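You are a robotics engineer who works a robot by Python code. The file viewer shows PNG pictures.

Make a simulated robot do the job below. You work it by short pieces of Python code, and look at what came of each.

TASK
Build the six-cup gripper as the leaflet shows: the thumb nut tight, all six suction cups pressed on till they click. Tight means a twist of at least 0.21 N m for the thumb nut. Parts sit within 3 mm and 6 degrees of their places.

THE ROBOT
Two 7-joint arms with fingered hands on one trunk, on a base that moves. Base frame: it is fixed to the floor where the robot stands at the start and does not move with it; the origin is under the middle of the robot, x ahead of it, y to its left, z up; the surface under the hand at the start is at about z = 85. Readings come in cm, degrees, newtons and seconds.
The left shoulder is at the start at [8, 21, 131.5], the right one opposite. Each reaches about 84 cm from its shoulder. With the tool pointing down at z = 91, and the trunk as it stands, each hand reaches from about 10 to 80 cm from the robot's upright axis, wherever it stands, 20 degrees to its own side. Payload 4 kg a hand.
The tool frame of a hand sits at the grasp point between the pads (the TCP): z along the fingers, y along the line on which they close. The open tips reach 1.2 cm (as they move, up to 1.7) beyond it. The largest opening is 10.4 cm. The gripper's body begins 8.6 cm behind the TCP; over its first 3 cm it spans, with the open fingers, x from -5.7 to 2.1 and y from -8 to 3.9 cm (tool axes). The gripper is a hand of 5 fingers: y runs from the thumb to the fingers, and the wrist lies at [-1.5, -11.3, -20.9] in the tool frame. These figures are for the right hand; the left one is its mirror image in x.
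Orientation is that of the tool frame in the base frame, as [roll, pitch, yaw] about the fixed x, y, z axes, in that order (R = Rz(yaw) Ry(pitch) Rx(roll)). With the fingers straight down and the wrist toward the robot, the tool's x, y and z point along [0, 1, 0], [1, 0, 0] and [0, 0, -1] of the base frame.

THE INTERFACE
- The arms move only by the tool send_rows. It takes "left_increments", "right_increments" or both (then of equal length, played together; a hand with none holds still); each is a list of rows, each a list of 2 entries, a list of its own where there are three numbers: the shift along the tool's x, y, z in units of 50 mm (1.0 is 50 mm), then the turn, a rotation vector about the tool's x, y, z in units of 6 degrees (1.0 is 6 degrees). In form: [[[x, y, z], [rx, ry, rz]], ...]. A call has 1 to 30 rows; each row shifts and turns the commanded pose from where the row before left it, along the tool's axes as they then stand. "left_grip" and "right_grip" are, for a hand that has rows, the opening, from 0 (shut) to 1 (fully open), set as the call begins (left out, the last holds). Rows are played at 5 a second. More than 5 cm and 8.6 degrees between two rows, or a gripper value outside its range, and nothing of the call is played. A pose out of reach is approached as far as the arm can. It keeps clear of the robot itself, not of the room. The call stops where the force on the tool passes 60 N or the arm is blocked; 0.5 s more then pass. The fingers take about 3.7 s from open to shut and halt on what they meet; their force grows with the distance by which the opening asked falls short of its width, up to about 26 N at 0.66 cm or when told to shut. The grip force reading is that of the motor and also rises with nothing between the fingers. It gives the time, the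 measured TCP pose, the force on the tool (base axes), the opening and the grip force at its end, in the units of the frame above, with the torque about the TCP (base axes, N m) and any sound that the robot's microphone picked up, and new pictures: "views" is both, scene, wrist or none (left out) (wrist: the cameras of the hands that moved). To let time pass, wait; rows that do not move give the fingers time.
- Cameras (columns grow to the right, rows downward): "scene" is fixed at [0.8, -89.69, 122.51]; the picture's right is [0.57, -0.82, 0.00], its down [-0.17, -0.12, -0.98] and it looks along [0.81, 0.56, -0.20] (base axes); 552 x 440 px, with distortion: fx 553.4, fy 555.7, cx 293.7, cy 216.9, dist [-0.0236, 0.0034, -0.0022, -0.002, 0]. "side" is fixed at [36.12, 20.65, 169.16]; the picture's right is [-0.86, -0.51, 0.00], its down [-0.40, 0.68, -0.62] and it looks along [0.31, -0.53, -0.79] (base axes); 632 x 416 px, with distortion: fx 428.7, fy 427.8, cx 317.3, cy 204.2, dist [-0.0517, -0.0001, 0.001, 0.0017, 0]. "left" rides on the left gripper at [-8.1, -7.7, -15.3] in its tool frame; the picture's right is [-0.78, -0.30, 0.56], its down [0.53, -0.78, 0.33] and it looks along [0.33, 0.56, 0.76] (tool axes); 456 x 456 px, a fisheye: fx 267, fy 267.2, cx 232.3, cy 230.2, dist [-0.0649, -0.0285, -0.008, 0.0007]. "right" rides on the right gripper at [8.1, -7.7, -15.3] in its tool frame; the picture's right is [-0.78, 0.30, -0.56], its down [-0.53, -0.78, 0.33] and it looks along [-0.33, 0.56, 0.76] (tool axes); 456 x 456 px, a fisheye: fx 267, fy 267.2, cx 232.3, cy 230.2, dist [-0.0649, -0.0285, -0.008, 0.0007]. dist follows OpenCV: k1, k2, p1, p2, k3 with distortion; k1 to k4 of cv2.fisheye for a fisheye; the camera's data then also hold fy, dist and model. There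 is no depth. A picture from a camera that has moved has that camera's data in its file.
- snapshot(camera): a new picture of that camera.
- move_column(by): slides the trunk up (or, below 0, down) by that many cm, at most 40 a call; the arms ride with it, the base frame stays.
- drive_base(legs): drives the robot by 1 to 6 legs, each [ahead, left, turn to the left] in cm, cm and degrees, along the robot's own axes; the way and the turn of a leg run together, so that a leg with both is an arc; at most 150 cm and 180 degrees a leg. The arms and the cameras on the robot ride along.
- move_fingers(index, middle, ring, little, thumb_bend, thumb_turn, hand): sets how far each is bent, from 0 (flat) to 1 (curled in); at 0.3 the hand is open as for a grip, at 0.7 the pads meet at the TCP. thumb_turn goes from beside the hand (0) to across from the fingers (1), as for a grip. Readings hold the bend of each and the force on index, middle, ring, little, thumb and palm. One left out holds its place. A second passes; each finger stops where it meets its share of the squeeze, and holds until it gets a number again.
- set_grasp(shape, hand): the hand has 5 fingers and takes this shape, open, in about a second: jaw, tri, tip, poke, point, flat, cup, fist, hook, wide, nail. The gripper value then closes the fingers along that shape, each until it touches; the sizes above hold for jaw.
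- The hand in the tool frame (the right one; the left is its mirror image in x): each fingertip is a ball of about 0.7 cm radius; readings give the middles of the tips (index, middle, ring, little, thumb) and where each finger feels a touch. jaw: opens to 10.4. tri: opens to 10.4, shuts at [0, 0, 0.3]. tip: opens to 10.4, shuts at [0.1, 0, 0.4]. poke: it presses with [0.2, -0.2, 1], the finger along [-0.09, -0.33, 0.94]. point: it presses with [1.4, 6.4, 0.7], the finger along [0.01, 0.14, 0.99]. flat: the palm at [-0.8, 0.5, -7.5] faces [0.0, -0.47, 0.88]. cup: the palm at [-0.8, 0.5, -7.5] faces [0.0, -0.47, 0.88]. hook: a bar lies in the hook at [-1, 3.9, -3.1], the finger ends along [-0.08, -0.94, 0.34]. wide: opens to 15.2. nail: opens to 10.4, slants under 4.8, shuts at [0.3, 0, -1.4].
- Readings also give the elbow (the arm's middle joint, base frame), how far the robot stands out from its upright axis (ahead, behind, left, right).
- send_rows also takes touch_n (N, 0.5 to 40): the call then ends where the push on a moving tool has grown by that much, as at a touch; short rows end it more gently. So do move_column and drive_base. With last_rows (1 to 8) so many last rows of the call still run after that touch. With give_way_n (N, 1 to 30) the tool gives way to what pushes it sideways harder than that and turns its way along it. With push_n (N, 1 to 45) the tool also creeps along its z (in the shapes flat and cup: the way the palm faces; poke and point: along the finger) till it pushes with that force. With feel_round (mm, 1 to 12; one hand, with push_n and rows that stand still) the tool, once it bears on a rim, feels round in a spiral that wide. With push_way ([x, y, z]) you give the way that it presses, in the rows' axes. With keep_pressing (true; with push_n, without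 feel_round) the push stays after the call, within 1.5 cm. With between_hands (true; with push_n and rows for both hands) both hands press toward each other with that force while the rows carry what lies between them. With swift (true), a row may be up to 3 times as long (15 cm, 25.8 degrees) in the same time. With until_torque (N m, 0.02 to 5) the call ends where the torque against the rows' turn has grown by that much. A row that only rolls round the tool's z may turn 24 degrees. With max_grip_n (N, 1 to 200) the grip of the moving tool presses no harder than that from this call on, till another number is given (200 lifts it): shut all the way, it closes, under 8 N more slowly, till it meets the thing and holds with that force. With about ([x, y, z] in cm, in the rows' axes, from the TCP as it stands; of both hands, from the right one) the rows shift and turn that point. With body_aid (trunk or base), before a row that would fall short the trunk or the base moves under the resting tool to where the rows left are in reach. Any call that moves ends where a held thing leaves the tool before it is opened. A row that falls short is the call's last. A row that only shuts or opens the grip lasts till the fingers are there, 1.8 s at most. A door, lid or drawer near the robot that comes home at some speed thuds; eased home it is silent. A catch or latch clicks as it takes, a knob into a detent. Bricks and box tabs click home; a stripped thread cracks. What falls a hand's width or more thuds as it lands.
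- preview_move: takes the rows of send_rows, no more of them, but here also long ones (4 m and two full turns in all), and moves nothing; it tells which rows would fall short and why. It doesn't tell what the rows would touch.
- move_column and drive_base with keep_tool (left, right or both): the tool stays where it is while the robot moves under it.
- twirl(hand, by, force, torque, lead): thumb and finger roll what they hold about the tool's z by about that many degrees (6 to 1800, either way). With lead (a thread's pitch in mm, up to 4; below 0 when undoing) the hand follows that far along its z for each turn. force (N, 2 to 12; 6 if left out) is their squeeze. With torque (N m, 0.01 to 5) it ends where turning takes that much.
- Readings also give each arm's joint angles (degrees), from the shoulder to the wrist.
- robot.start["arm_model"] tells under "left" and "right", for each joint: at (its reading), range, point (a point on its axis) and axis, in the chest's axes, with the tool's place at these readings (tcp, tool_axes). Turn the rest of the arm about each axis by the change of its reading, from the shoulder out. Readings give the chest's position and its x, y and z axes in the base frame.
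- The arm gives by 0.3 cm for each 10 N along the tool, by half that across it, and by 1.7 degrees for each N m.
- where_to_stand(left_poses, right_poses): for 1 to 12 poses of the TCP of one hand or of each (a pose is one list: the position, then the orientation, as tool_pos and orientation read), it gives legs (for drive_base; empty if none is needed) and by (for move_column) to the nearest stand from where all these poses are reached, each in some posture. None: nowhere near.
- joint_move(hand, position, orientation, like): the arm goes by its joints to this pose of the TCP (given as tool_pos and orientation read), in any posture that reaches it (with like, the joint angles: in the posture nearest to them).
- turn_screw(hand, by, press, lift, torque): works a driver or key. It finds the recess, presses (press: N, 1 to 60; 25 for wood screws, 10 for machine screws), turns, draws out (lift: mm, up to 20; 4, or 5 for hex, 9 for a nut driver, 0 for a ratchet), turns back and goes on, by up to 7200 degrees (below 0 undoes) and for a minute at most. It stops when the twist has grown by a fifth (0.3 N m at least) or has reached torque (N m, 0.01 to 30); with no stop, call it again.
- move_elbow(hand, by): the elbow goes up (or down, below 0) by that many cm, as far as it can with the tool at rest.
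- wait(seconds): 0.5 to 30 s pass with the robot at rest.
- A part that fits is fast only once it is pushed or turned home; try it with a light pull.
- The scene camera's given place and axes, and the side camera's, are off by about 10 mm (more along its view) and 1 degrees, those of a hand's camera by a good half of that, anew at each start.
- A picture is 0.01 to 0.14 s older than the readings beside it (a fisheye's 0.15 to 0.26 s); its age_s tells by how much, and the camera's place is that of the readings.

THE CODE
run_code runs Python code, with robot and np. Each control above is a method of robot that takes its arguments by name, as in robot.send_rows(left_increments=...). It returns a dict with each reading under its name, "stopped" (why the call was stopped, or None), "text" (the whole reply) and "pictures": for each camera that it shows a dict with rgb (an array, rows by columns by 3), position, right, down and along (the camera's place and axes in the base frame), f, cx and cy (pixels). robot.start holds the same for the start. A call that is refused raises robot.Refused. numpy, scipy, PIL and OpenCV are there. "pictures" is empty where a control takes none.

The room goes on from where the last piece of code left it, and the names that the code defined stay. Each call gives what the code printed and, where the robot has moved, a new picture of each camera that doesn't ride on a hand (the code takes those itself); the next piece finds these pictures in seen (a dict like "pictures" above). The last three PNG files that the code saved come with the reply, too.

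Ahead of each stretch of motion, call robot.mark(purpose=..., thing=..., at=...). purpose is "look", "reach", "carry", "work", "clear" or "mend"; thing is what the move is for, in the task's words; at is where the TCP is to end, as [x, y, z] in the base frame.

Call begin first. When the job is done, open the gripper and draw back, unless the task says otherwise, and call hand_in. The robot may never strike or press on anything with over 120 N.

Request:
begin()

```text
The code runs in /workdir/runs/start0.
time: 0.0
left_tool_pos: [45.42, 18.45, 110.53]
left_orientation: [-179.9, 0.0, 90.1]
left_contact_force: [0.3, 0.8, 0.2]
left_wrist_torque: [0.0, 0.04, -0.01]
left_width: 10.36
left_grasp_force: 0.0
left_shape: jaw
left_bend: [0.3, 0.3, 0.3, 0.3, 0.3, 0.97]
left_finger forces: [0.0, 0.0, 0.1, 0.0, 0.0, 0.1]
left_fingertips: [[-0.63, 5.75, 0.3], [1.05, 5.92, 0.41], [2.81, 5.97, 0.03], [4.29, 5.71, -1.91], [-0.06, -5.8, 0.05]]
left_joint angles: [-3.7, 29.4, 1.7, 121.6, -2.2, -114.0, 0.4]
left_elbow: [20.74, 20.21, 104.45]
right_tool_pos: [55.38, -18.03, 105.96]
right_orientation: [-179.9, 0.0, 90.0]
right_contact_force: [-0.7, 0.6, -0.4]
right_wrist_torque: [0.02, 0.02, 0.01]
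right_width: 10.36
right_grasp_force: 0.1
right_shape: jaw
right_bend: [0.3, 0.3, 0.3, 0.3, 0.3, 0.97]
right_finger forces: [0.0, 0.0, 0.0, 0.0, 0.0, 0.0]
right_fingertips: [[0.62, 5.81, 0.28], [-1.05, 5.9, 0.47], [-2.83, 5.92, 0.01], [-4.27, 5.67, -1.9], [-0.06, -5.86, 0.28]]
right_joint angles: [19.0, 36.7, -28.7, 98.6, 10.5, -94.0, 14.6]
right_elbow: [23.5, -27.41, 106.25]
trunk travel left (down, up): [-69.0, 15.0]
robot x, y, heading: [-0.19, -0.18, 0.0]
stands out: [63.0, 27.0, 27.8, 33.3]
chest position: [0.34, 0.0, 131.56]
chest axes: [[1.0, 0.0, -0.0025], [0.0, 1.0, 0.0001], [0.0025, -0.0001, 1.0]]
at 0 s; pictures: scene, side
```

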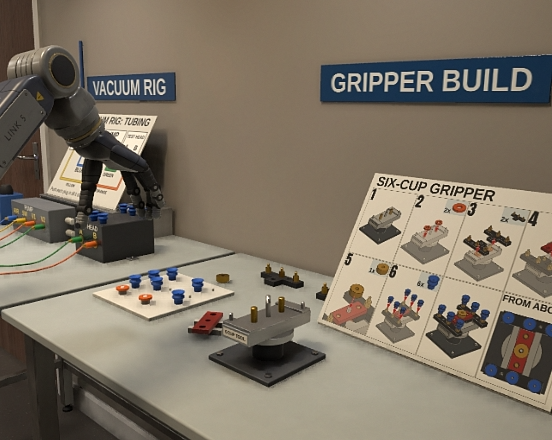

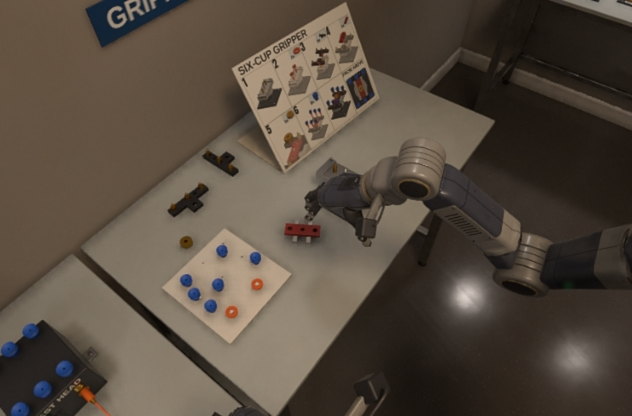

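```python
import cv2
from PIL import Image
print(robot.start.keys())
P={}
for c in ['scene','side','left','right']:
    r=robot.snapshot(camera=c)
    P[c]=r['pictures'][c]
    print(c,{k:v for k,v in P[c].items() if k!='rgb'})
def save(im,name,box=None,s=3):
    a=im if box is None else im[box[1]:box[3],box[0]:box[2]]
    a=cv2.resize(a,None,fx=s,fy=s,interpolation=cv2.INTER_CUBIC)
    Image.fromarray(a).save(name)
save(P['scene']['rgb'],'a.png',(310,160,552,420),5)
save(P['left']['rgb'],'b.png',None,2)
save(P['right']['rgb'],'c.png',None,2)
print(robot.start['arm_model'])
```

```text
dict_keys(['stopped', 'text', 'time', 'left_tool_pos', 'left_orientation', 'left_contact_force', 'left_wrist_torque', 'left_width', 'left_grasp_force', 'left_shape', 'left_bend', 'left_finger forces', 'left_fingertips', 'left_joint angles', 'left_elbow', 'right_tool_pos', 'right_orientation', 'right_contact_force', 'right_wrist_torque', 'right_width', 'right_grasp_force', 'right_shape', 'right_bend', 'right_finger forces', 'right_fingertips', 'right_joint angles', 'right_elbow', 'trunk travel left (down, up)', 'robot x, y, heading', 'stands out', 'chest position', 'chest axes', 'pictures', 'arm_model'])
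scene {'position': array([  0.8 , -89.69, 122.51]), 'right': array([ 0.5672, -0.8236,  0.    ]), 'down': array([-0.168 , -0.1157, -0.979 ]), 'along': array([ 0.8062,  0.5553, -0.2041]), 'f': 553.4, 'cx': 293.7, 'cy': 216.9, 'fy': 555.7, 'dist': array([-0.0236,  0.0034, -0.0022, -0.002 ,  0.    ]), 'model': 'radial', 'age_s': 0.035}
side {'position': array([ 36.12,  20.65, 169.16]), 'right': array([-0.8593, -0.5114,  0.    ]), 'down': array([-0.403 ,  0.6771, -0.6157]), 'along': array([ 0.3149, -0.5291, -0.788 ]), 'f': 428.7, 'cx': 317.3, 'cy': 204.2, 'fy': 427.8, 'dist': array([-0.0517, -0.0001,  0.001 ,  0.0017,  0.    ]), 'model': 'radial', 'age_s': 0.035}
left {'position': array([ 37.7 ,  10.48, 125.82]), 'right': array([-0.2956, -0.7767, -0.5562]), 'down': array([-0.7774,  0.534 , -0.3325]), 'along': array([ 0.5553,  0.3342, -0.7616]), 'f': 267.0, 'cx': 232.3, 'cy': 230.2, 'fy': 267.2, 'dist': array([-0.0649, -0.0285, -0.008 ,  0.0007]), 'model': 'fisheye', 'age_s': 0.239}
right {'position': array([ 47.87,  -9.85, 121.15]), 'right': array([ 0.2965, -0.7766,  0.5558]), 'down': array([-0.7772, -0.5344, -0.3321]), 'along': array([ 0.555 , -0.3335, -0.7621]), 'f': 267.0, 'cx': 232.3, 'cy': 230.2, 'fy': 267.2, 'dist': array([-0.0649, -0.0285, -0.008 ,  0.0007]), 'model': 'fisheye', 'age_s': 0.202}
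{'left': {'at': [-3.7, 29.44, 1.66, 121.63, -2.2, -113.97, 0.42], 'range': [[-107.0, 107.0], [-66.0, 124.0], [-147.0, 147.0], [2.0, 147.0], [-164.0, 164.0], [-115.0, 115.0], [-172.0, 172.0]], 'point': [[7.65, 21.02, 7.03], [7.67, 21.02, 0.03], [12.1, 20.73, -7.8], [20.71, 20.12, -27.05], [23.59, 20.14, -17.67], [33.41, 20.01, 0.2], [37.65, 20.01, -5.37]], 'axis': [[-0.0025, 0.0001, 1.0], [-0.0646, -0.9979, 0.0], [-0.4928, 0.0319, 0.8696], [-0.0394, -0.9991, 0.0143], [-0.4818, 0.0065, -0.8763], [-0.0058, -1.0, -0.0042], [-0.605, 0.0001, 0.7962]], 'slides': [False, False, False, False, False, False, False], 'tcp': [44.84, 18.5, -20.67], 'tool_axes': [[-0.0001, 1.0, -0.0002], [1.0, 0.0001, 0.004], [0.004, -0.0002, -1.0]]}, 'right': {'at': [19.02, 36.71, -28.7, 98.6, 10.51, -94.04, 14.58], 'range': [[-107.0, 107.0], [-66.0, 124.0], [-147.0, 147.0], [2.0, 147.0], [-164.0, 164.0], [-115.0, 115.0], [-172.0, 172.0]], 'point': [[7.65, -20.98, 7.03], [7.67, -20.98, 0.03], [12.77, -22.74, -7.17], [23.04, -27.28, -25.03], [28.64, -24.55, -17.46], [43.45, -19.42, -4.4], [47.69, -19.42, -9.97]], 'axis': [[0.0025, -0.0001, -1.0], [-0.3259, -0.9454, -0.0007], [0.5671, -0.1949, -0.8003], [0.0773, -0.9547, 0.2873], [0.726, 0.2514, 0.6401], [0.2007, -0.9677, 0.1525], [0.605, 0.0, -0.7962]], 'slides': [False, False, False, False, False, False, False], 'tcp': [54.88, -17.92, -25.28], 'tool_axes': [[-0.0002, 1.0, -0.0001], [1.0, 0.0002, 0.004], [0.004, -0.0001, -1.0]]}}
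at 0 s; pictures: a.png, b.png, c.png
```

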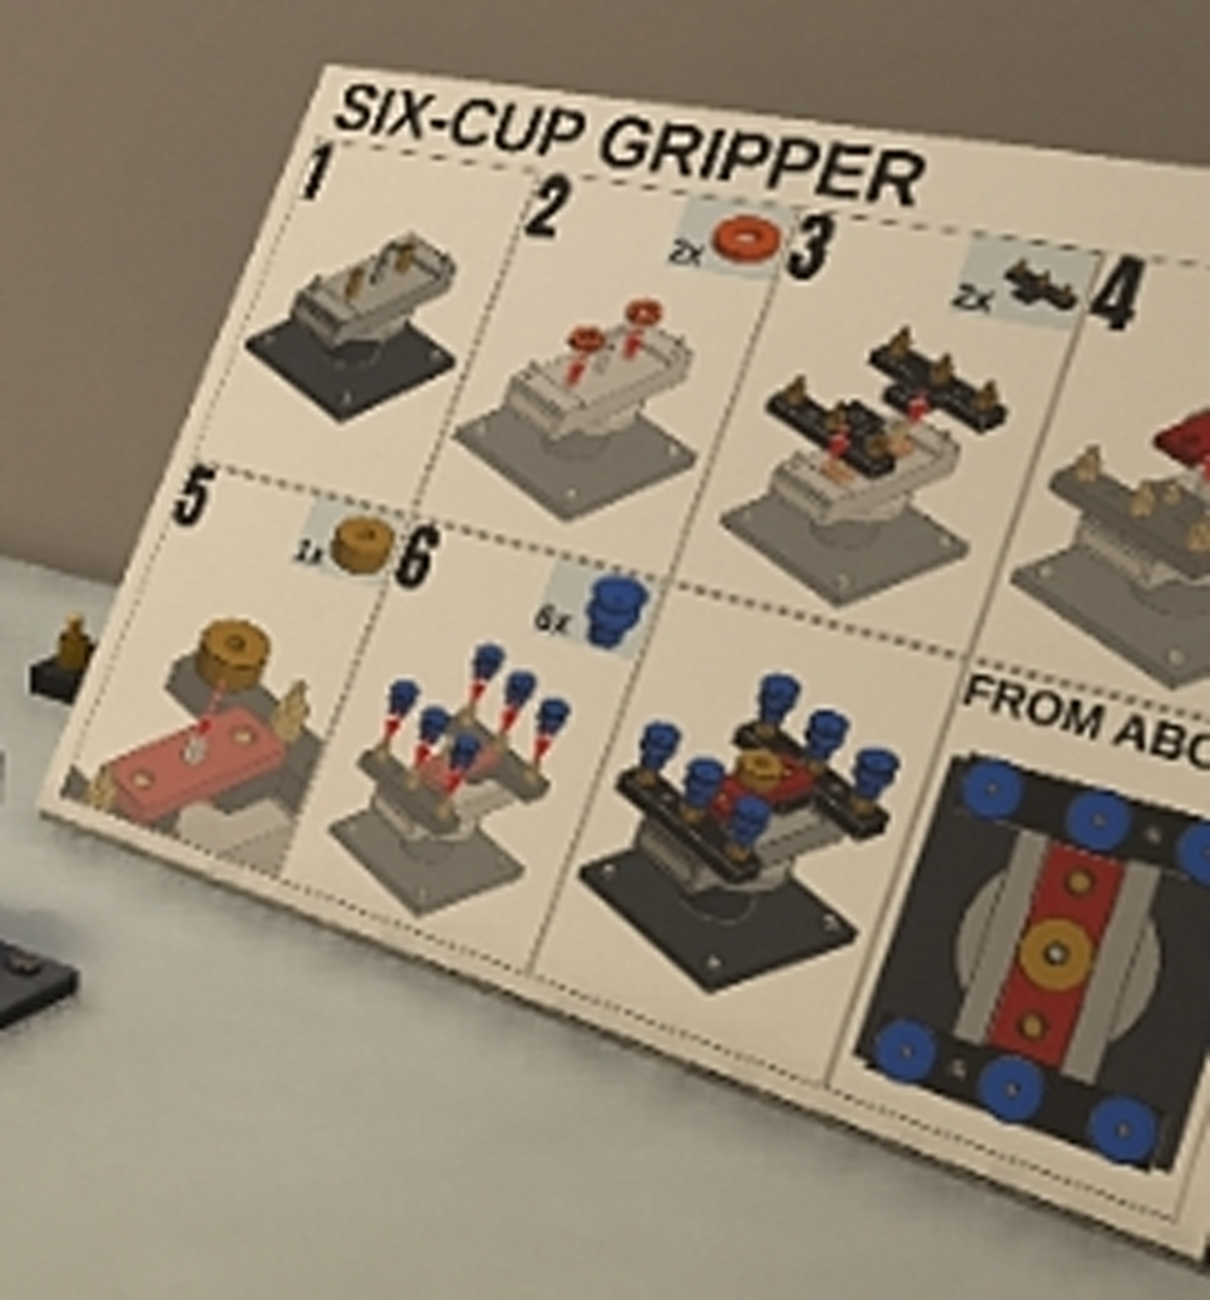

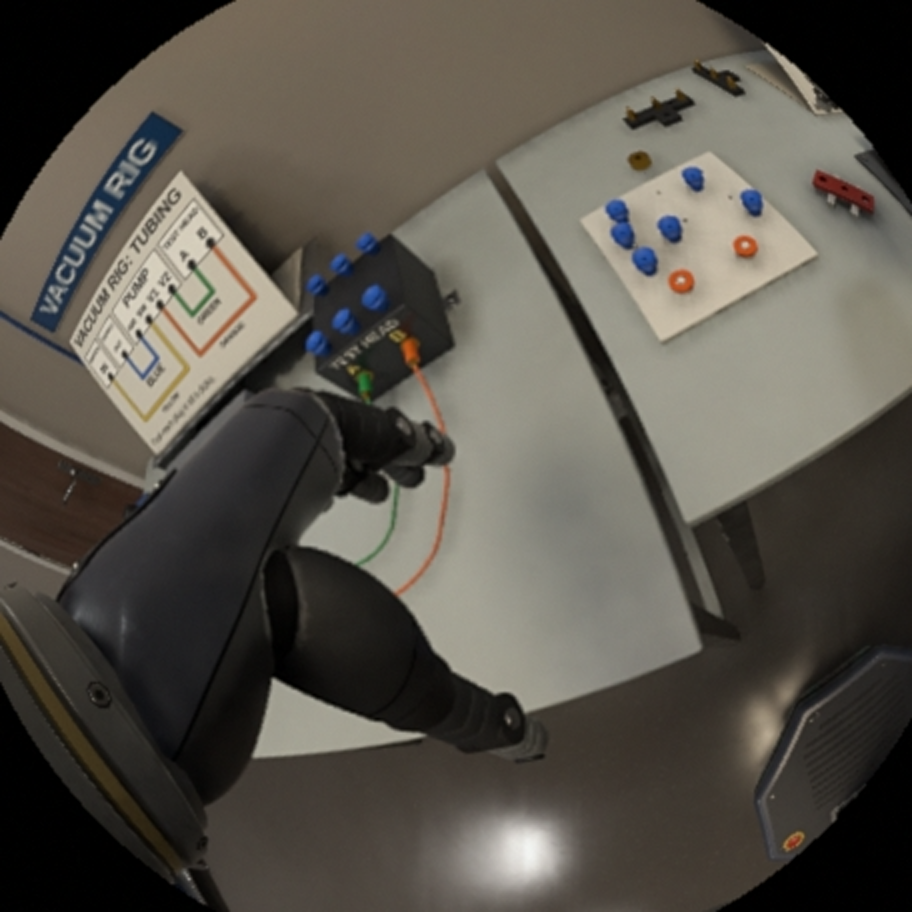

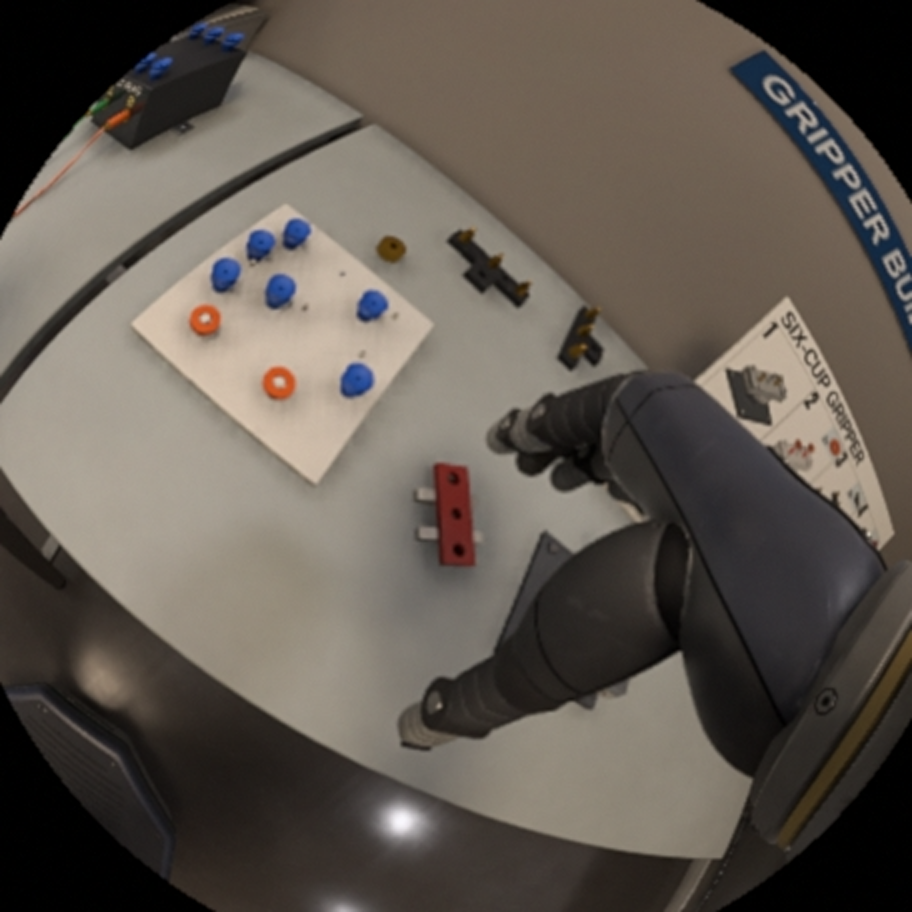

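```python
def snap(c,n=1):
    acc=0
    for i in range(n):
        p=robot.snapshot(camera=c)['pictures'][c]
        acc=acc+p['rgb'].astype(float)
    p=dict(p); p['rgb']=np.clip(acc/n+.5,0,255).astype(np.uint8)
    return p
for c in ['scene','side','left','right']:
    P[c]=snap(c,6)
P0=dict(P)
save(P['scene']['rgb'],'a.png',(175,255,335,395),7)
save(P['side']['rgb'],'b.png',(225,0,390,180),7)
save(P['side']['rgb'],'c.png',(150,135,350,350),6)
```

```text
at 0 s; pictures: a.png, b.png, c.png
```

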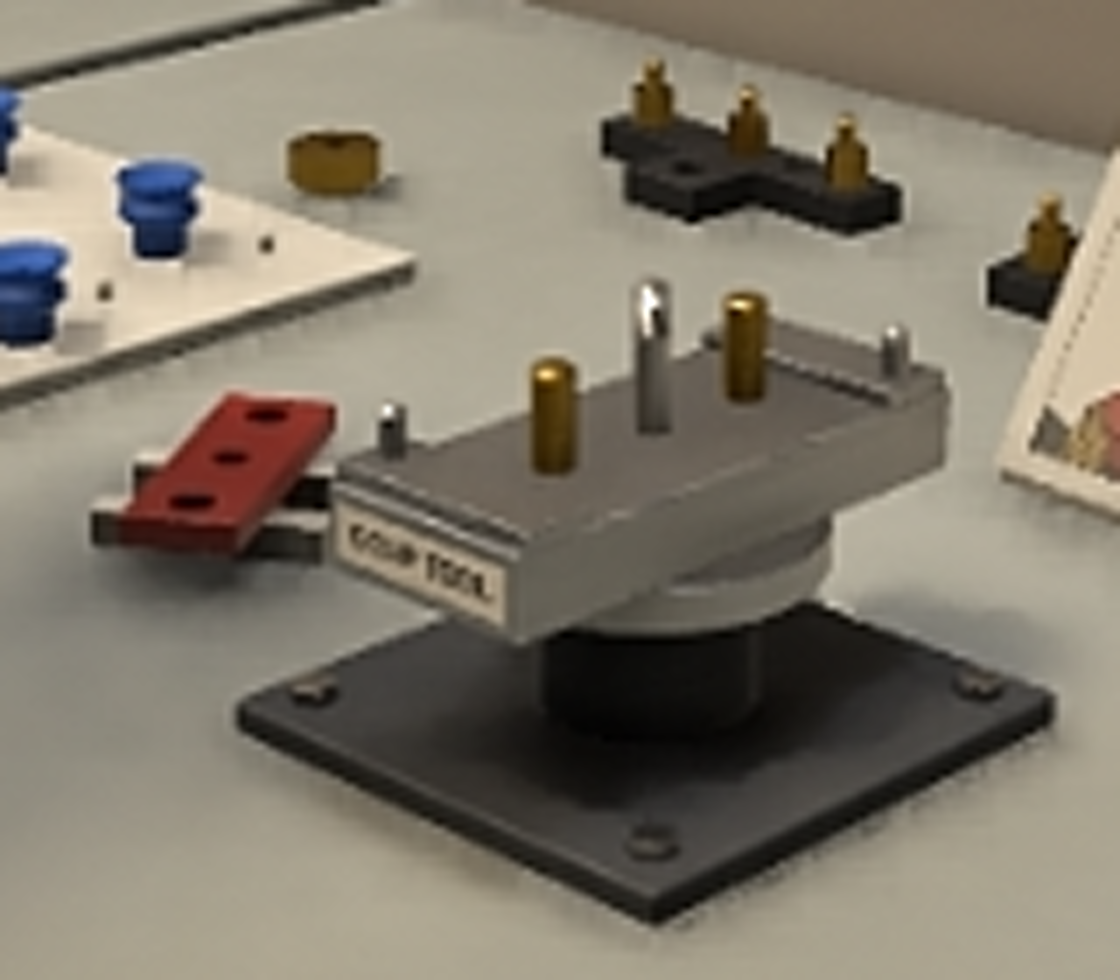

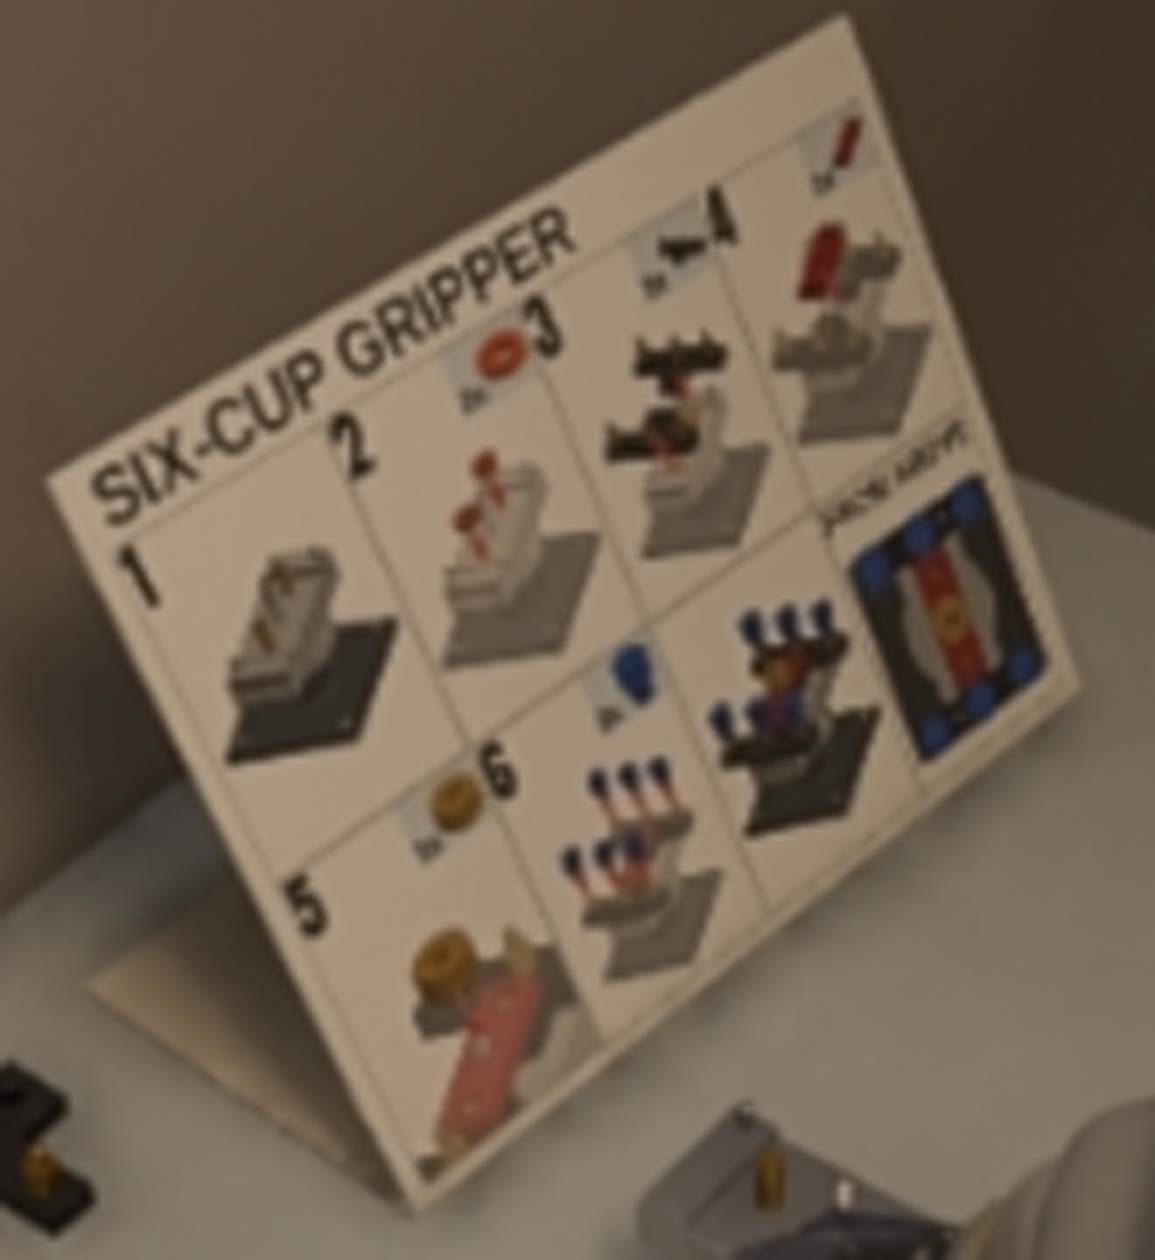

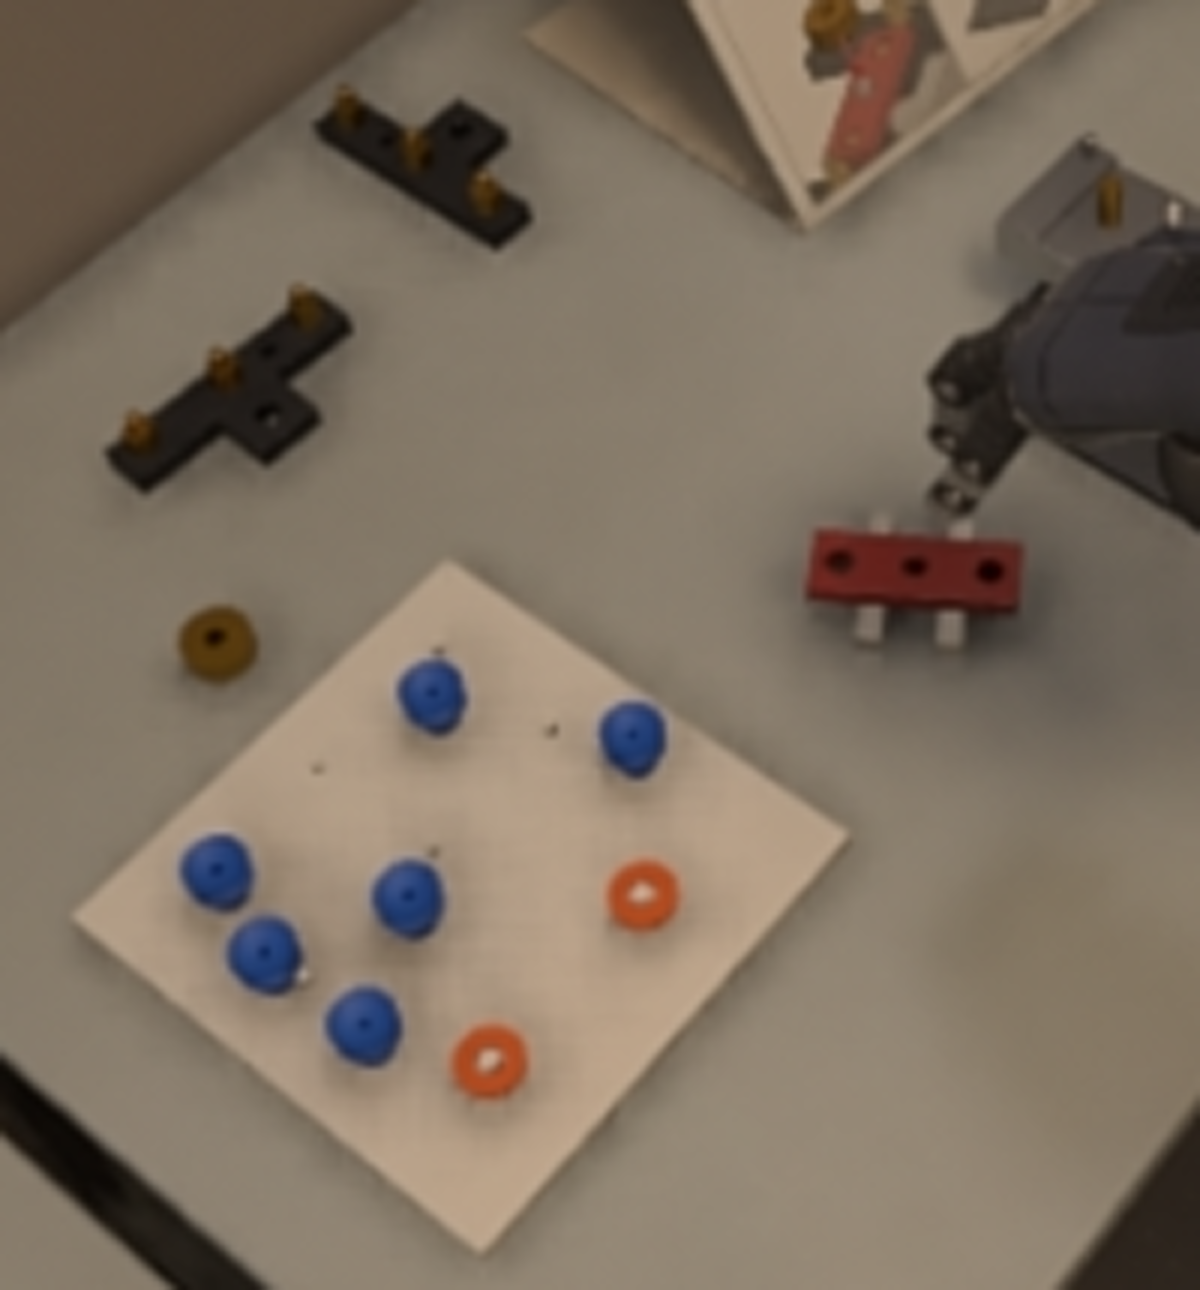

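```python
save(P['scene']['rgb'],'a.png',(85,255,245,330),8)
save(P['right']['rgb'],'b.png',(60,90,310,295),5)
save(P['left']['rgb'],'c.png',(280,20,450,180),7)
```

```text
at 0 s; pictures: a.png, b.png, c.png
```

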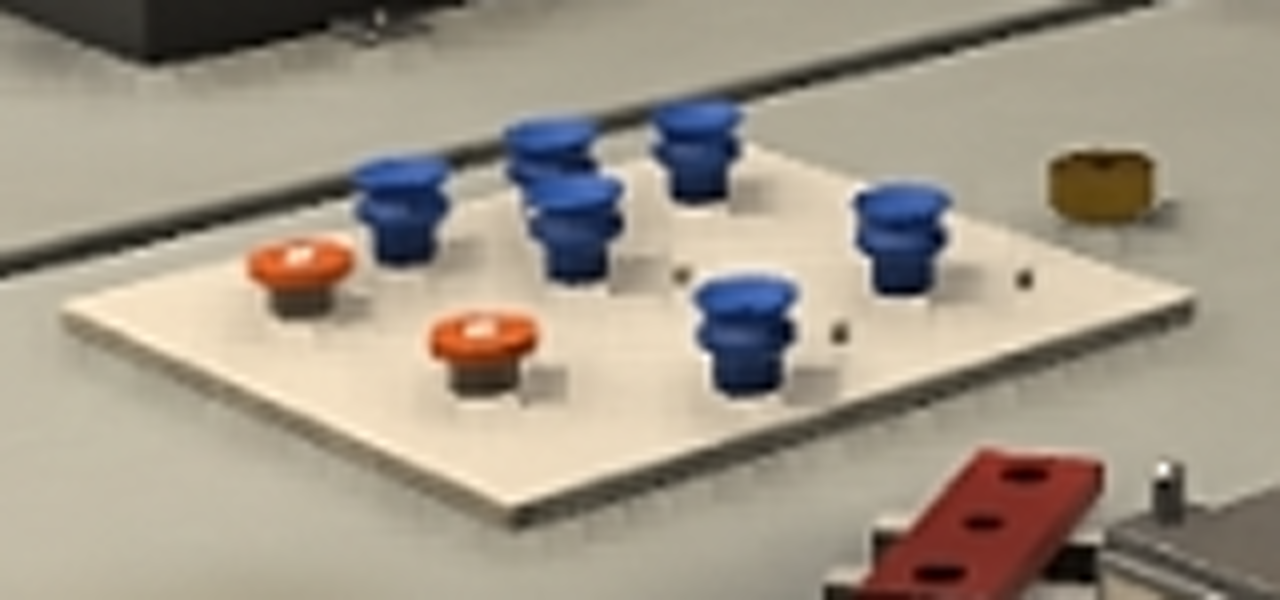

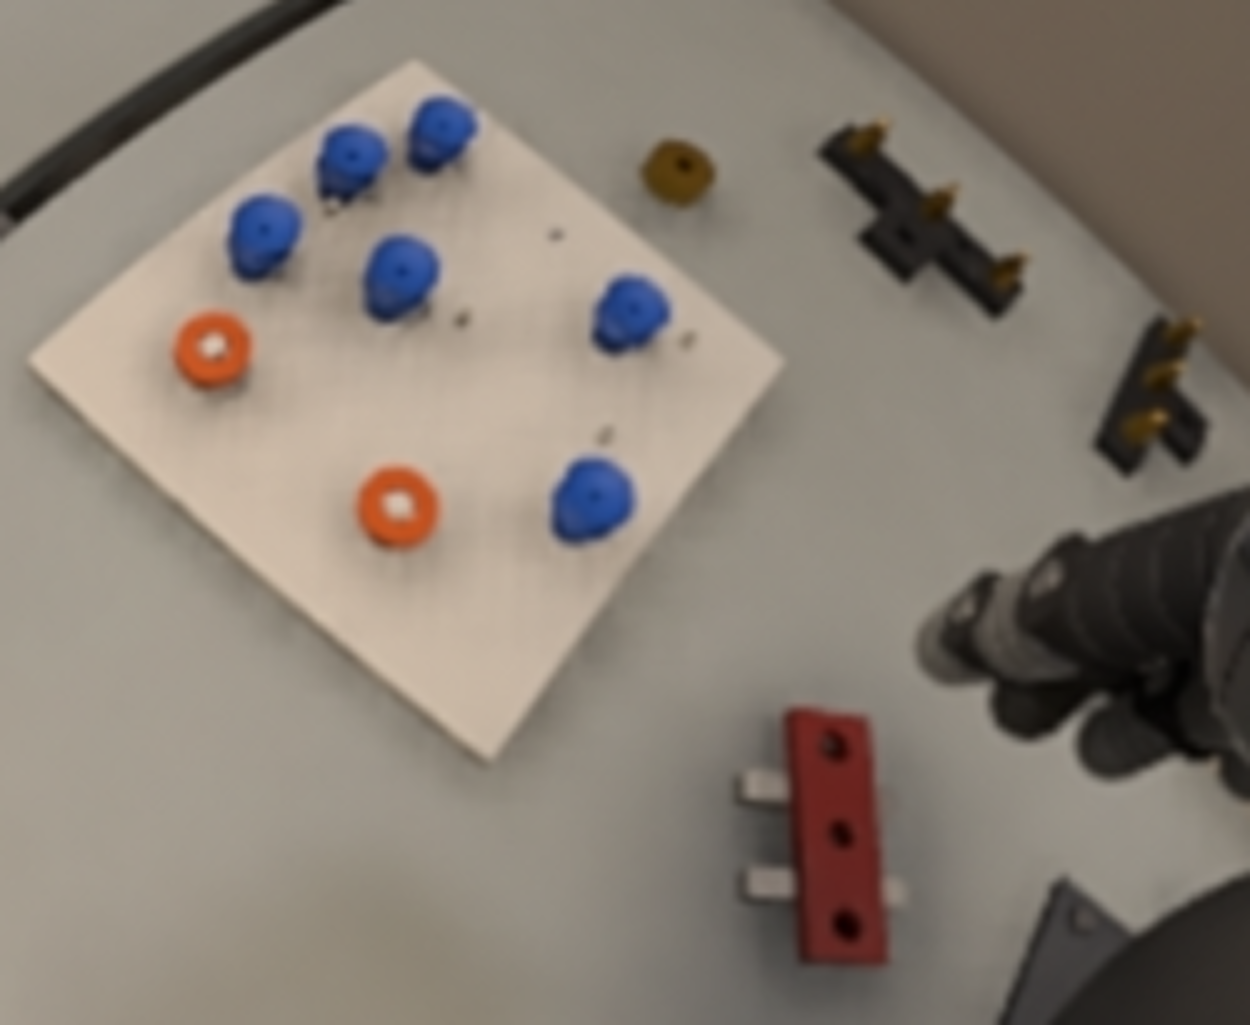

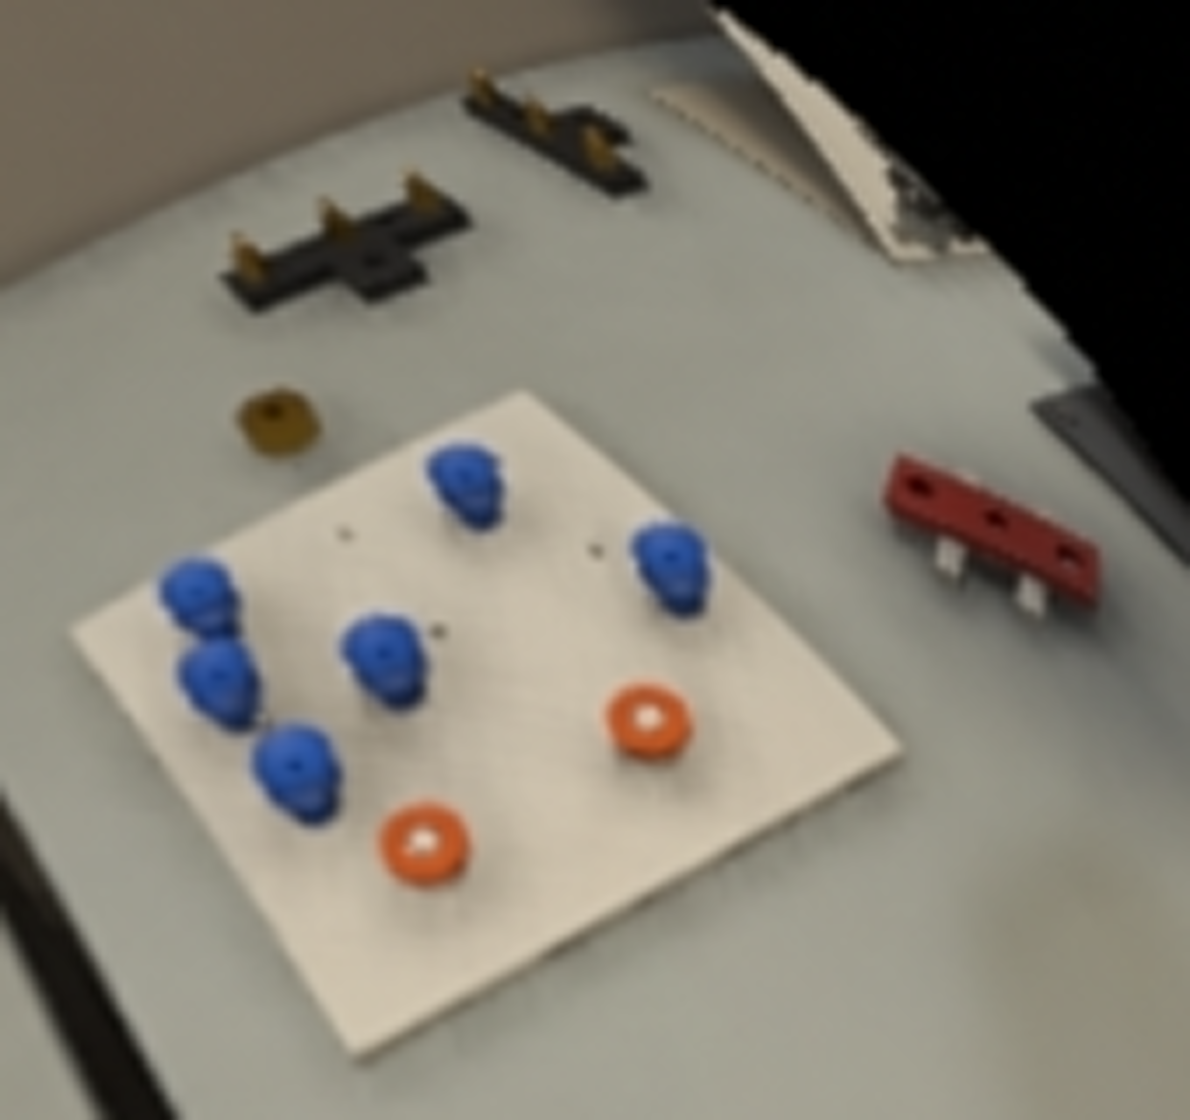

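```python
from scipy.spatial.transform import Rotation as Rot
from scipy.optimize import least_squares
np.set_printoptions(precision=2,suppress=True,linewidth=160)
def Rof(o): return Rot.from_euler('xyz',o,degrees=True).as_matrix()
def camR(p):
    M=np.array([p['right'],p['down'],p['along']]).T
    u,_,v=np.linalg.svd(M); return u@v
CORR={c:np.zeros(6) for c in ['scene','side','left','right']}
def pose(p,corr=None):
    d=CORR[p['cam']] if corr is None else corr
    R=camR(p); return np.array(p['position'])+R@d[:3], R@Rot.from_rotvec(np.radians(d[3:])).as_matrix()
def projc(p,Xc):
    Xc=np.atleast_2d(Xc); k=p['dist']
    if p['model']=='fisheye':
        r=np.hypot(Xc[:,0],Xc[:,1])+1e-12; t=np.arctan2(r,Xc[:,2])
        td=t*(1+k[0]*t**2+k[1]*t**4+k[2]*t**6+k[3]*t**8)
        x=Xc[:,0]/r*td; y=Xc[:,1]/r*td
    else:
        a=Xc[:,0]/Xc[:,2]; b=Xc[:,1]/Xc[:,2]; r2=a*a+b*b
        g=1+k[0]*r2+k[1]*r2**2+k[4]*r2**3
        x=a*g+2*k[2]*a*b+k[3]*(r2+2*a*a); y=b*g+k[2]*(r2+2*b*b)+2*k[3]*a*b
    return np.c_[p['f']*x+p['cx'],p['fy']*y+p['cy']]
def proj(p,X,corr=None):
    t,R=pose(p,corr); return projc(p,(np.atleast_2d(X)-t)@R)
def ray(p,uv):
    K=np.array([[p['f'],0,p['cx']],[0,p['fy'],p['cy']],[0,0,1.]])
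    q=np.array(uv,float).reshape(-1,1,2)
    n=(cv2.fisheye.undistortPoints(q,K,np.array(p['dist'])) if p['model']=='fisheye' else cv2.undistortPoints(q,K,np.array(p['dist']))).reshape(2)
    t,R=pose(p); d=R@np.r_[n,1]; return t,d/np.linalg.norm(d)
def atz(p,uv,z):
    t,d=ray(p,uv); return t+d*(z-t[2])/d[2]
def tri(obs):
    A=np.zeros((3,3));b=np.zeros(3)
    for p,uv in obs:
        t,d=ray(p,uv); M=np.eye(3)-np.outer(d,d); A+=M;b+=M@t
    return np.linalg.solve(A,b)
def uz(xy,o,s): return (np.array(xy,float)+.5)/s-.5+np.array(o[:2])
for c in P0: P0[c]['cam']=c
def snap(c,n=4):
    acc=0
    for i in range(n):
        r=robot.snapshot(camera=c); p=r['pictures'][c]
        acc=acc+p['rgb'].astype(float)
    p=dict(p); p['rgb']=np.clip(acc/n+.5,0,255).astype(np.uint8); p['cam']=c
    return p
OBS=[]
def add(p,o,s,d):
    for k,v in d.items(): OBS.append((k,p,uz(v,o,s)))
add(P0['scene'],(85,255),8,dict(BA=(60,310),BB=(513,508),BC=(1197,293),w1=(301,254),w2=(483,327),nut=(1102,160),h1=(1024,472),h2=(983,523),h3=(938,573),c1=(697,115),c2=(552,135),c3=(402,174),c4=(576,192),c5=(902,202),c6=(747,296)))
add(P0['right'],(60,90),5,dict(BA=(28,359),BB=(490,762),BC=(786,361),BD=(414,58),c1=(445,127),c2=(352,155),c3=(265,229),c4=(402,271),c5=(633,309),c6=(595,496),w1=(213,347),w2=(398,504),nut=(683,163),h1=(833,745),h2=(840,833),h3=(847,925),A_h=(906,235),A1=(882,124),A2=(953,188),A3=(1022,258),B1=(1197,321),B3=(1164,414),FL=(1062,877)))
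add(P0['left'],(280,20),7,dict(BA=(357,1056),BB=(903,746),BC=(523,388),BD=(69,630),c1=(197,589),c2=(217,677),c3=(295,765),c4=(383,653),c5=(463,477),c6=(670,556),w1=(424,840),w2=(648,716),nut=(272,410),h1=(919,486),h2=(995,518),h3=(1070,553),A_h=(376,261),A1=(237,236),A2=(326,202),A3=(412,175),B1=(477,70),B3=(590,130),FL=(1031,405)))
add(P0['side'],(150,135),6,dict(BA=(482,1253),BB=(850,834),BC=(449,559),BD=(72,917),c1=(217,869),c2=(264,951),c3=(364,1023),c4=(408,895),c5=(432,692),c6=(632,735),w1=(490,1060),w2=(643,893),nut=(215,636),h1=(838,560),h2=(914,566),h3=(990,571),A_h=(268,414),A1=(134,415),A2=(218,352),A3=(299,289),B1=(342,90),B3=(482,176),P2=(1112,177),S=(1177,207),D2=(1091,138)))
add(P0['scene'],(175,255),7,dict(A_h=(686,167),A1=(653,60),A2=(748,87),A3=(847,116),B1=(1049,196),P2=(745,297),S=(651,284),D2=(895,328)))
def bundle(verbose=True):
    names=sorted({o[0] for o in OBS if sum(q[0]==o[0] for q in OBS)>1})
    X0=np.array([tri([(p,uv) for k,p,uv in OBS if k==n]) for n in names])
    cams=list(CORR)
    groups={}
    for k,p,uv in OBS:
        if k in names: groups.setdefault(id(p),[p,[],[]]); groups[id(p)][1].append(names.index(k)); groups[id(p)][2].append(uv)
    def f(x):
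        C={c:x[6*i:6*i+6] for i,c in enumerate(cams)}; X=x[24:].reshape(-1,3); r=[]
        for p,ii,uv in groups.values(): r.append(((proj(p,X[ii],C[p['cam']])-np.array(uv))/.4).ravel())
        for c in cams: r.append(C[c]/(np.array([.8,.8,1.2,.8,.8,.8]) if c in('scene','side') else np.array([.4,.4,.6,.45,.45,.45])))
        for e in EXTRA: r.append(e(C,dict(zip(names,X))))
        return np.concatenate(r)
    s=least_squares(f,np.r_[np.concatenate([CORR[c] for c in cams]),X0.ravel()],loss='soft_l1',f_scale=2)
    for i,c in enumerate(cams): CORR[c]=s.x[6*i:6*i+6]
    X=dict(zip(names,s.x[24:].reshape(-1,3)))
    sd=np.sqrt(np.diag(np.linalg.inv(s.jac.T@s.jac)))
    if verbose:
        for i,c in enumerate(cams): print(c,CORR[c],sd[6*i:6*i+6])
        for i,n in enumerate(names): print(n,X[n],sd[24+3*i:27+3*i],[round(float(np.linalg.norm(proj(p,X[n])-uv)),1) for k,p,uv in OBS if k==n])
    return X
EXTRA=[]
X=bundle()
print(robot.snapshot(camera='right').keys())
```

```text
scene [-0.1  -0.82  0.49  0.43 -0.09 -1.96] [0.64 0.65 0.97 0.35 0.33 0.41]
side [-0.53 -0.71 -2.87 -1.    0.21  0.17] [0.53 0.59 0.71 0.37 0.35 0.28]
left [ 0.18 -0.19  0.17  0.3   0.06  0.18] [0.33 0.32 0.4  0.32 0.3  0.28]
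right [-0.37  0.33  0.14  0.34 -0.3  -0.12] [0.32 0.32 0.43 0.32 0.32 0.26]
A1 [ 99.35 -14.6   87.46] [0.84 0.47 0.68] [0.5, 0.4, 0.2, 0.1]
A2 [ 98.59 -18.97  87.51] [0.82 0.48 0.67] [0.4, 0.0, 0.3, 0.5]
A3 [ 97.8  -23.41  87.49] [0.81 0.5  0.67] [0.5, 0.5, 0.0, 0.9]
A_h [ 96.03 -18.55  85.43] [0.79 0.47 0.69] [0.2, 0.1, 0.3, 0.1]
B1 [102.49 -32.81  88.28] [1.07 0.66 0.8 ] [0.9, 0.2, 2.1, 21.5]
B3 [ 94.81 -32.52  87.83] [0.82 0.57 0.72] [0.4, 0.2, 0.3]
BA [66.58  5.39 84.41] [0.53 0.4  0.68] [0.6, 0.8, 0.4, 0.2]
BB [ 64.25 -14.61  84.82] [0.48 0.4  0.61] [0.2, 0.1, 0.2, 0.1]
BC [ 85.12 -16.79  84.95] [0.67 0.44 0.66] [0.2, 0.2, 0.3, 0.4]
BD [87.29  3.2  84.91] [0.73 0.44 0.7 ] [0.1, 0.1, 0.1]
D2 [ 70.4  -43.66  93.13] [0.52 0.55 0.55] [0.1, 0.1]
FL [ 72.46 -35.38  84.74] [0.77 0.77 0.96] [0.2, 0.3]
P2 [ 68.04 -41.25  93.99] [0.5  0.53 0.54] [0.8, 0.4]
S [ 64.96 -40.82  94.94] [0.48 0.52 0.53] [0.9, 0.4]
c1 [82.79 -0.61 87.  ] [0.67 0.41 0.66] [0.1, 0.4, 0.2, 0.3]
c2 [79.12  1.11 86.92] [0.64 0.41 0.65] [0.1, 0.1, 0.3, 0.3]
c3 [74.28  1.39 86.91] [0.59 0.4  0.64] [0.1, 0.1, 0.2, 0.1]
c4 [76.03 -3.34 86.96] [0.59 0.39 0.64] [0.3, 0.2, 0.4, 0.1]
c5 [ 80.56 -10.58  87.08] [0.63 0.41 0.63] [0.5, 0.3, 0.5, 0.0]
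c6 [ 72.85 -13.02  87.13] [0.55 0.4  0.61] [0.4, 0.3, 0.2, 0.3]
h1 [ 70.8  -24.13  86.1 ] [0.53 0.44 0.6 ] [0.0, 0.1, 0.1, 0.2]
h2 [ 68.08 -25.48  86.09] [0.5  0.44 0.59] [0.1, 0.1, 0.1, 0.0]
h3 [ 65.31 -26.81  86.16] [0.48 0.45 0.59] [0.1, 0.1, 0.3, 0.1]
nut [90.39 -8.7  85.68] [0.74 0.43 0.68] [0.3, 0.2, 0.3, 0.2]
w1 [69.92  0.01 86.16] [0.54 0.39 0.64] [0.1, 0.1, 0.2, 0.0]
w2 [68.98 -8.03 86.32] [0.52 0.39 0.62] [0.1, 0.1, 0.1, 0.1]
dict_keys(['stopped', 'text', 'taken', 'pictures'])
at 0 s; pictures: none, as the robot has not moved
```

```python
OBS=[(('B3' if (k=='B1' and p['cam']=='scene') else k),p,uv) for k,p,uv in OBS]
def level(C,X):
    r=[]
    for g in (['BA','BB','BC','BD'],['c1','c2','c3','c4','c5','c6'],['w1','w2'],['A1','A2','A3','B1','B3'],['h1','h2','h3']):
        z=np.array([X[k][2] for k in g]); r+=list((z-z.mean())/.03)
    return np.array(r)
EXTRA=[level]
X=bundle()
def ortho(p,z,xr,yr,s,grid=5):
    xs=np.arange(xr[1],xr[0],-1/s); ys=np.arange(yr[1],yr[0],-1/s)
    YY,XX=np.meshgrid(ys,xs); uv=proj(p,np.c_[XX.ravel(),YY.ravel(),np.full(XX.size,z)]).astype(np.float32)
    im=cv2.remap(p['rgb'],uv[:,0].reshape(XX.shape),uv[:,1].reshape(XX.shape),cv2.INTER_CUBIC)
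    if grid:
        ov=im.copy()
        for x in np.arange(np.ceil(xr[0]/grid)*grid,xr[1],grid):
            r=int(round((xr[1]-x)*s)); cv2.line(ov,(0,r),(im.shape[1],r),(0,255,255),1); cv2.putText(im,'%g'%x,(0,r),0,.45,(255,255,0),1);cv2.putText(ov,'%g'%x,(0,r),0,.45,(255,255,0),1)
        for y in np.arange(np.ceil(yr[0]/grid)*grid,yr[1],grid):
            c=int(round((yr[1]-y)*s)); cv2.line(ov,(c,0),(c,im.shape[0]),(0,255,255),1); cv2.putText(im,'%g'%y,(c,12),0,.45,(255,255,0),1);cv2.putText(ov,'%g'%y,(c,12),0,.45,(255,255,0),1)
        im=cv2.addWeighted(im,.75,ov,.25,0)
    return im
Image.fromarray(ortho(P0['side'],84.5,(20,120),(-110,30),9,10)).save('a.png')
Image.fromarray(ortho(P0['right'],0,(-10,70),(-60,60),8,10)).save('b.png')
Image.fromarray(ortho(P0['side'],0,(-30,90),(-120,40),6,10)).save('c.png')
```

```text
scene [ 0.31 -0.43  0.6   0.54 -0.42 -1.05] [0.64 0.51 0.95 0.2  0.31 0.2 ]
side [-0.21 -0.28 -2.41 -0.92  0.11  0.24] [0.5  0.53 0.68 0.32 0.33 0.26]
left [ 0.23 -0.31  0.08  0.18 -0.06  0.47] [0.33 0.33 0.39 0.25 0.26 0.24]
right [-0.47  0.19 -0.17 -0.02 -0.45  0.01] [0.32 0.3  0.4  0.27 0.26 0.24]
A1 [ 98.8  -14.46  87.55] [0.77 0.45 0.58] [0.4, 0.4, 0.3, 0.2]
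A2 [ 98.07 -18.82  87.55] [0.76 0.46 0.58] [0.2, 0.1, 0.1, 0.1]
A3 [ 97.27 -23.23  87.55] [0.75 0.48 0.58] [0.4, 0.5, 0.2, 0.4]
A_h [ 95.5  -18.38  85.5 ] [0.74 0.45 0.6 ] [0.3, 0.2, 0.1, 0.3]
B1 [103.31 -33.45  87.55] [0.83 0.56 0.58] [0.0, 0.3, 0.2]
B3 [ 94.59 -32.47  87.56] [0.72 0.52 0.58] [0.7, 0.0, 0.2, 0.2]
BA [66.07  5.47 85.08] [0.47 0.39 0.58] [0.9, 0.5, 0.3, 0.0]
BB [ 63.89 -14.36  85.09] [0.44 0.37 0.58] [0.1, 0.1, 0.3, 0.0]
BC [ 84.65 -16.6   85.09] [0.63 0.42 0.58] [0.3, 0.3, 0.3, 0.3]
BD [86.84  3.25 85.09] [0.67 0.42 0.58] [0.3, 0.2, 0.2]
D2 [ 70.14 -43.49  92.93] [0.5  0.53 0.52] [0.0, 0.0]
FL [ 72.19 -35.29  84.63] [0.74 0.76 0.94] [0.1, 0.1]
P2 [ 67.79 -41.08  93.83] [0.48 0.51 0.51] [0.8, 0.4]
S [ 64.74 -40.66  94.8 ] [0.46 0.51 0.5 ] [1.1, 0.5]
c1 [82.24 -0.52 87.35] [0.61 0.4  0.57] [0.3, 0.4, 0.2, 0.3]
c2 [78.56  1.19 87.34] [0.57 0.39 0.57] [0.2, 0.2, 0.4, 0.2]
c3 [73.77  1.49 87.35] [0.53 0.38 0.57] [0.2, 0.1, 0.2, 0.1]
c4 [75.52 -3.21 87.34] [0.54 0.38 0.57] [0.3, 0.2, 0.5, 0.1]
c5 [ 80.07 -10.41  87.34] [0.58 0.39 0.57] [0.5, 0.3, 0.6, 0.0]
c6 [ 72.45 -12.82  87.35] [0.51 0.38 0.56] [0.5, 0.2, 0.2, 0.3]
h1 [ 70.43 -23.9   86.22] [0.49 0.41 0.56] [0.1, 0.1, 0.1, 0.3]
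h2 [ 67.72 -25.24  86.21] [0.47 0.41 0.56] [0.3, 0.0, 0.1, 0.1]
h3 [ 64.99 -26.58  86.23] [0.45 0.42 0.56] [0.2, 0.1, 0.3, 0.1]
nut [89.83 -8.57 85.91] [0.69 0.42 0.59] [0.3, 0.2, 0.3, 0.2]
w1 [69.44  0.13 86.64] [0.49 0.37 0.57] [0.1, 0.1, 0.1, 0.0]
w2 [68.57 -7.83 86.64] [0.48 0.36 0.57] [0.0, 0.2, 0.1, 0.1]
at 0 s; pictures: a.png, b.png, c.png
```

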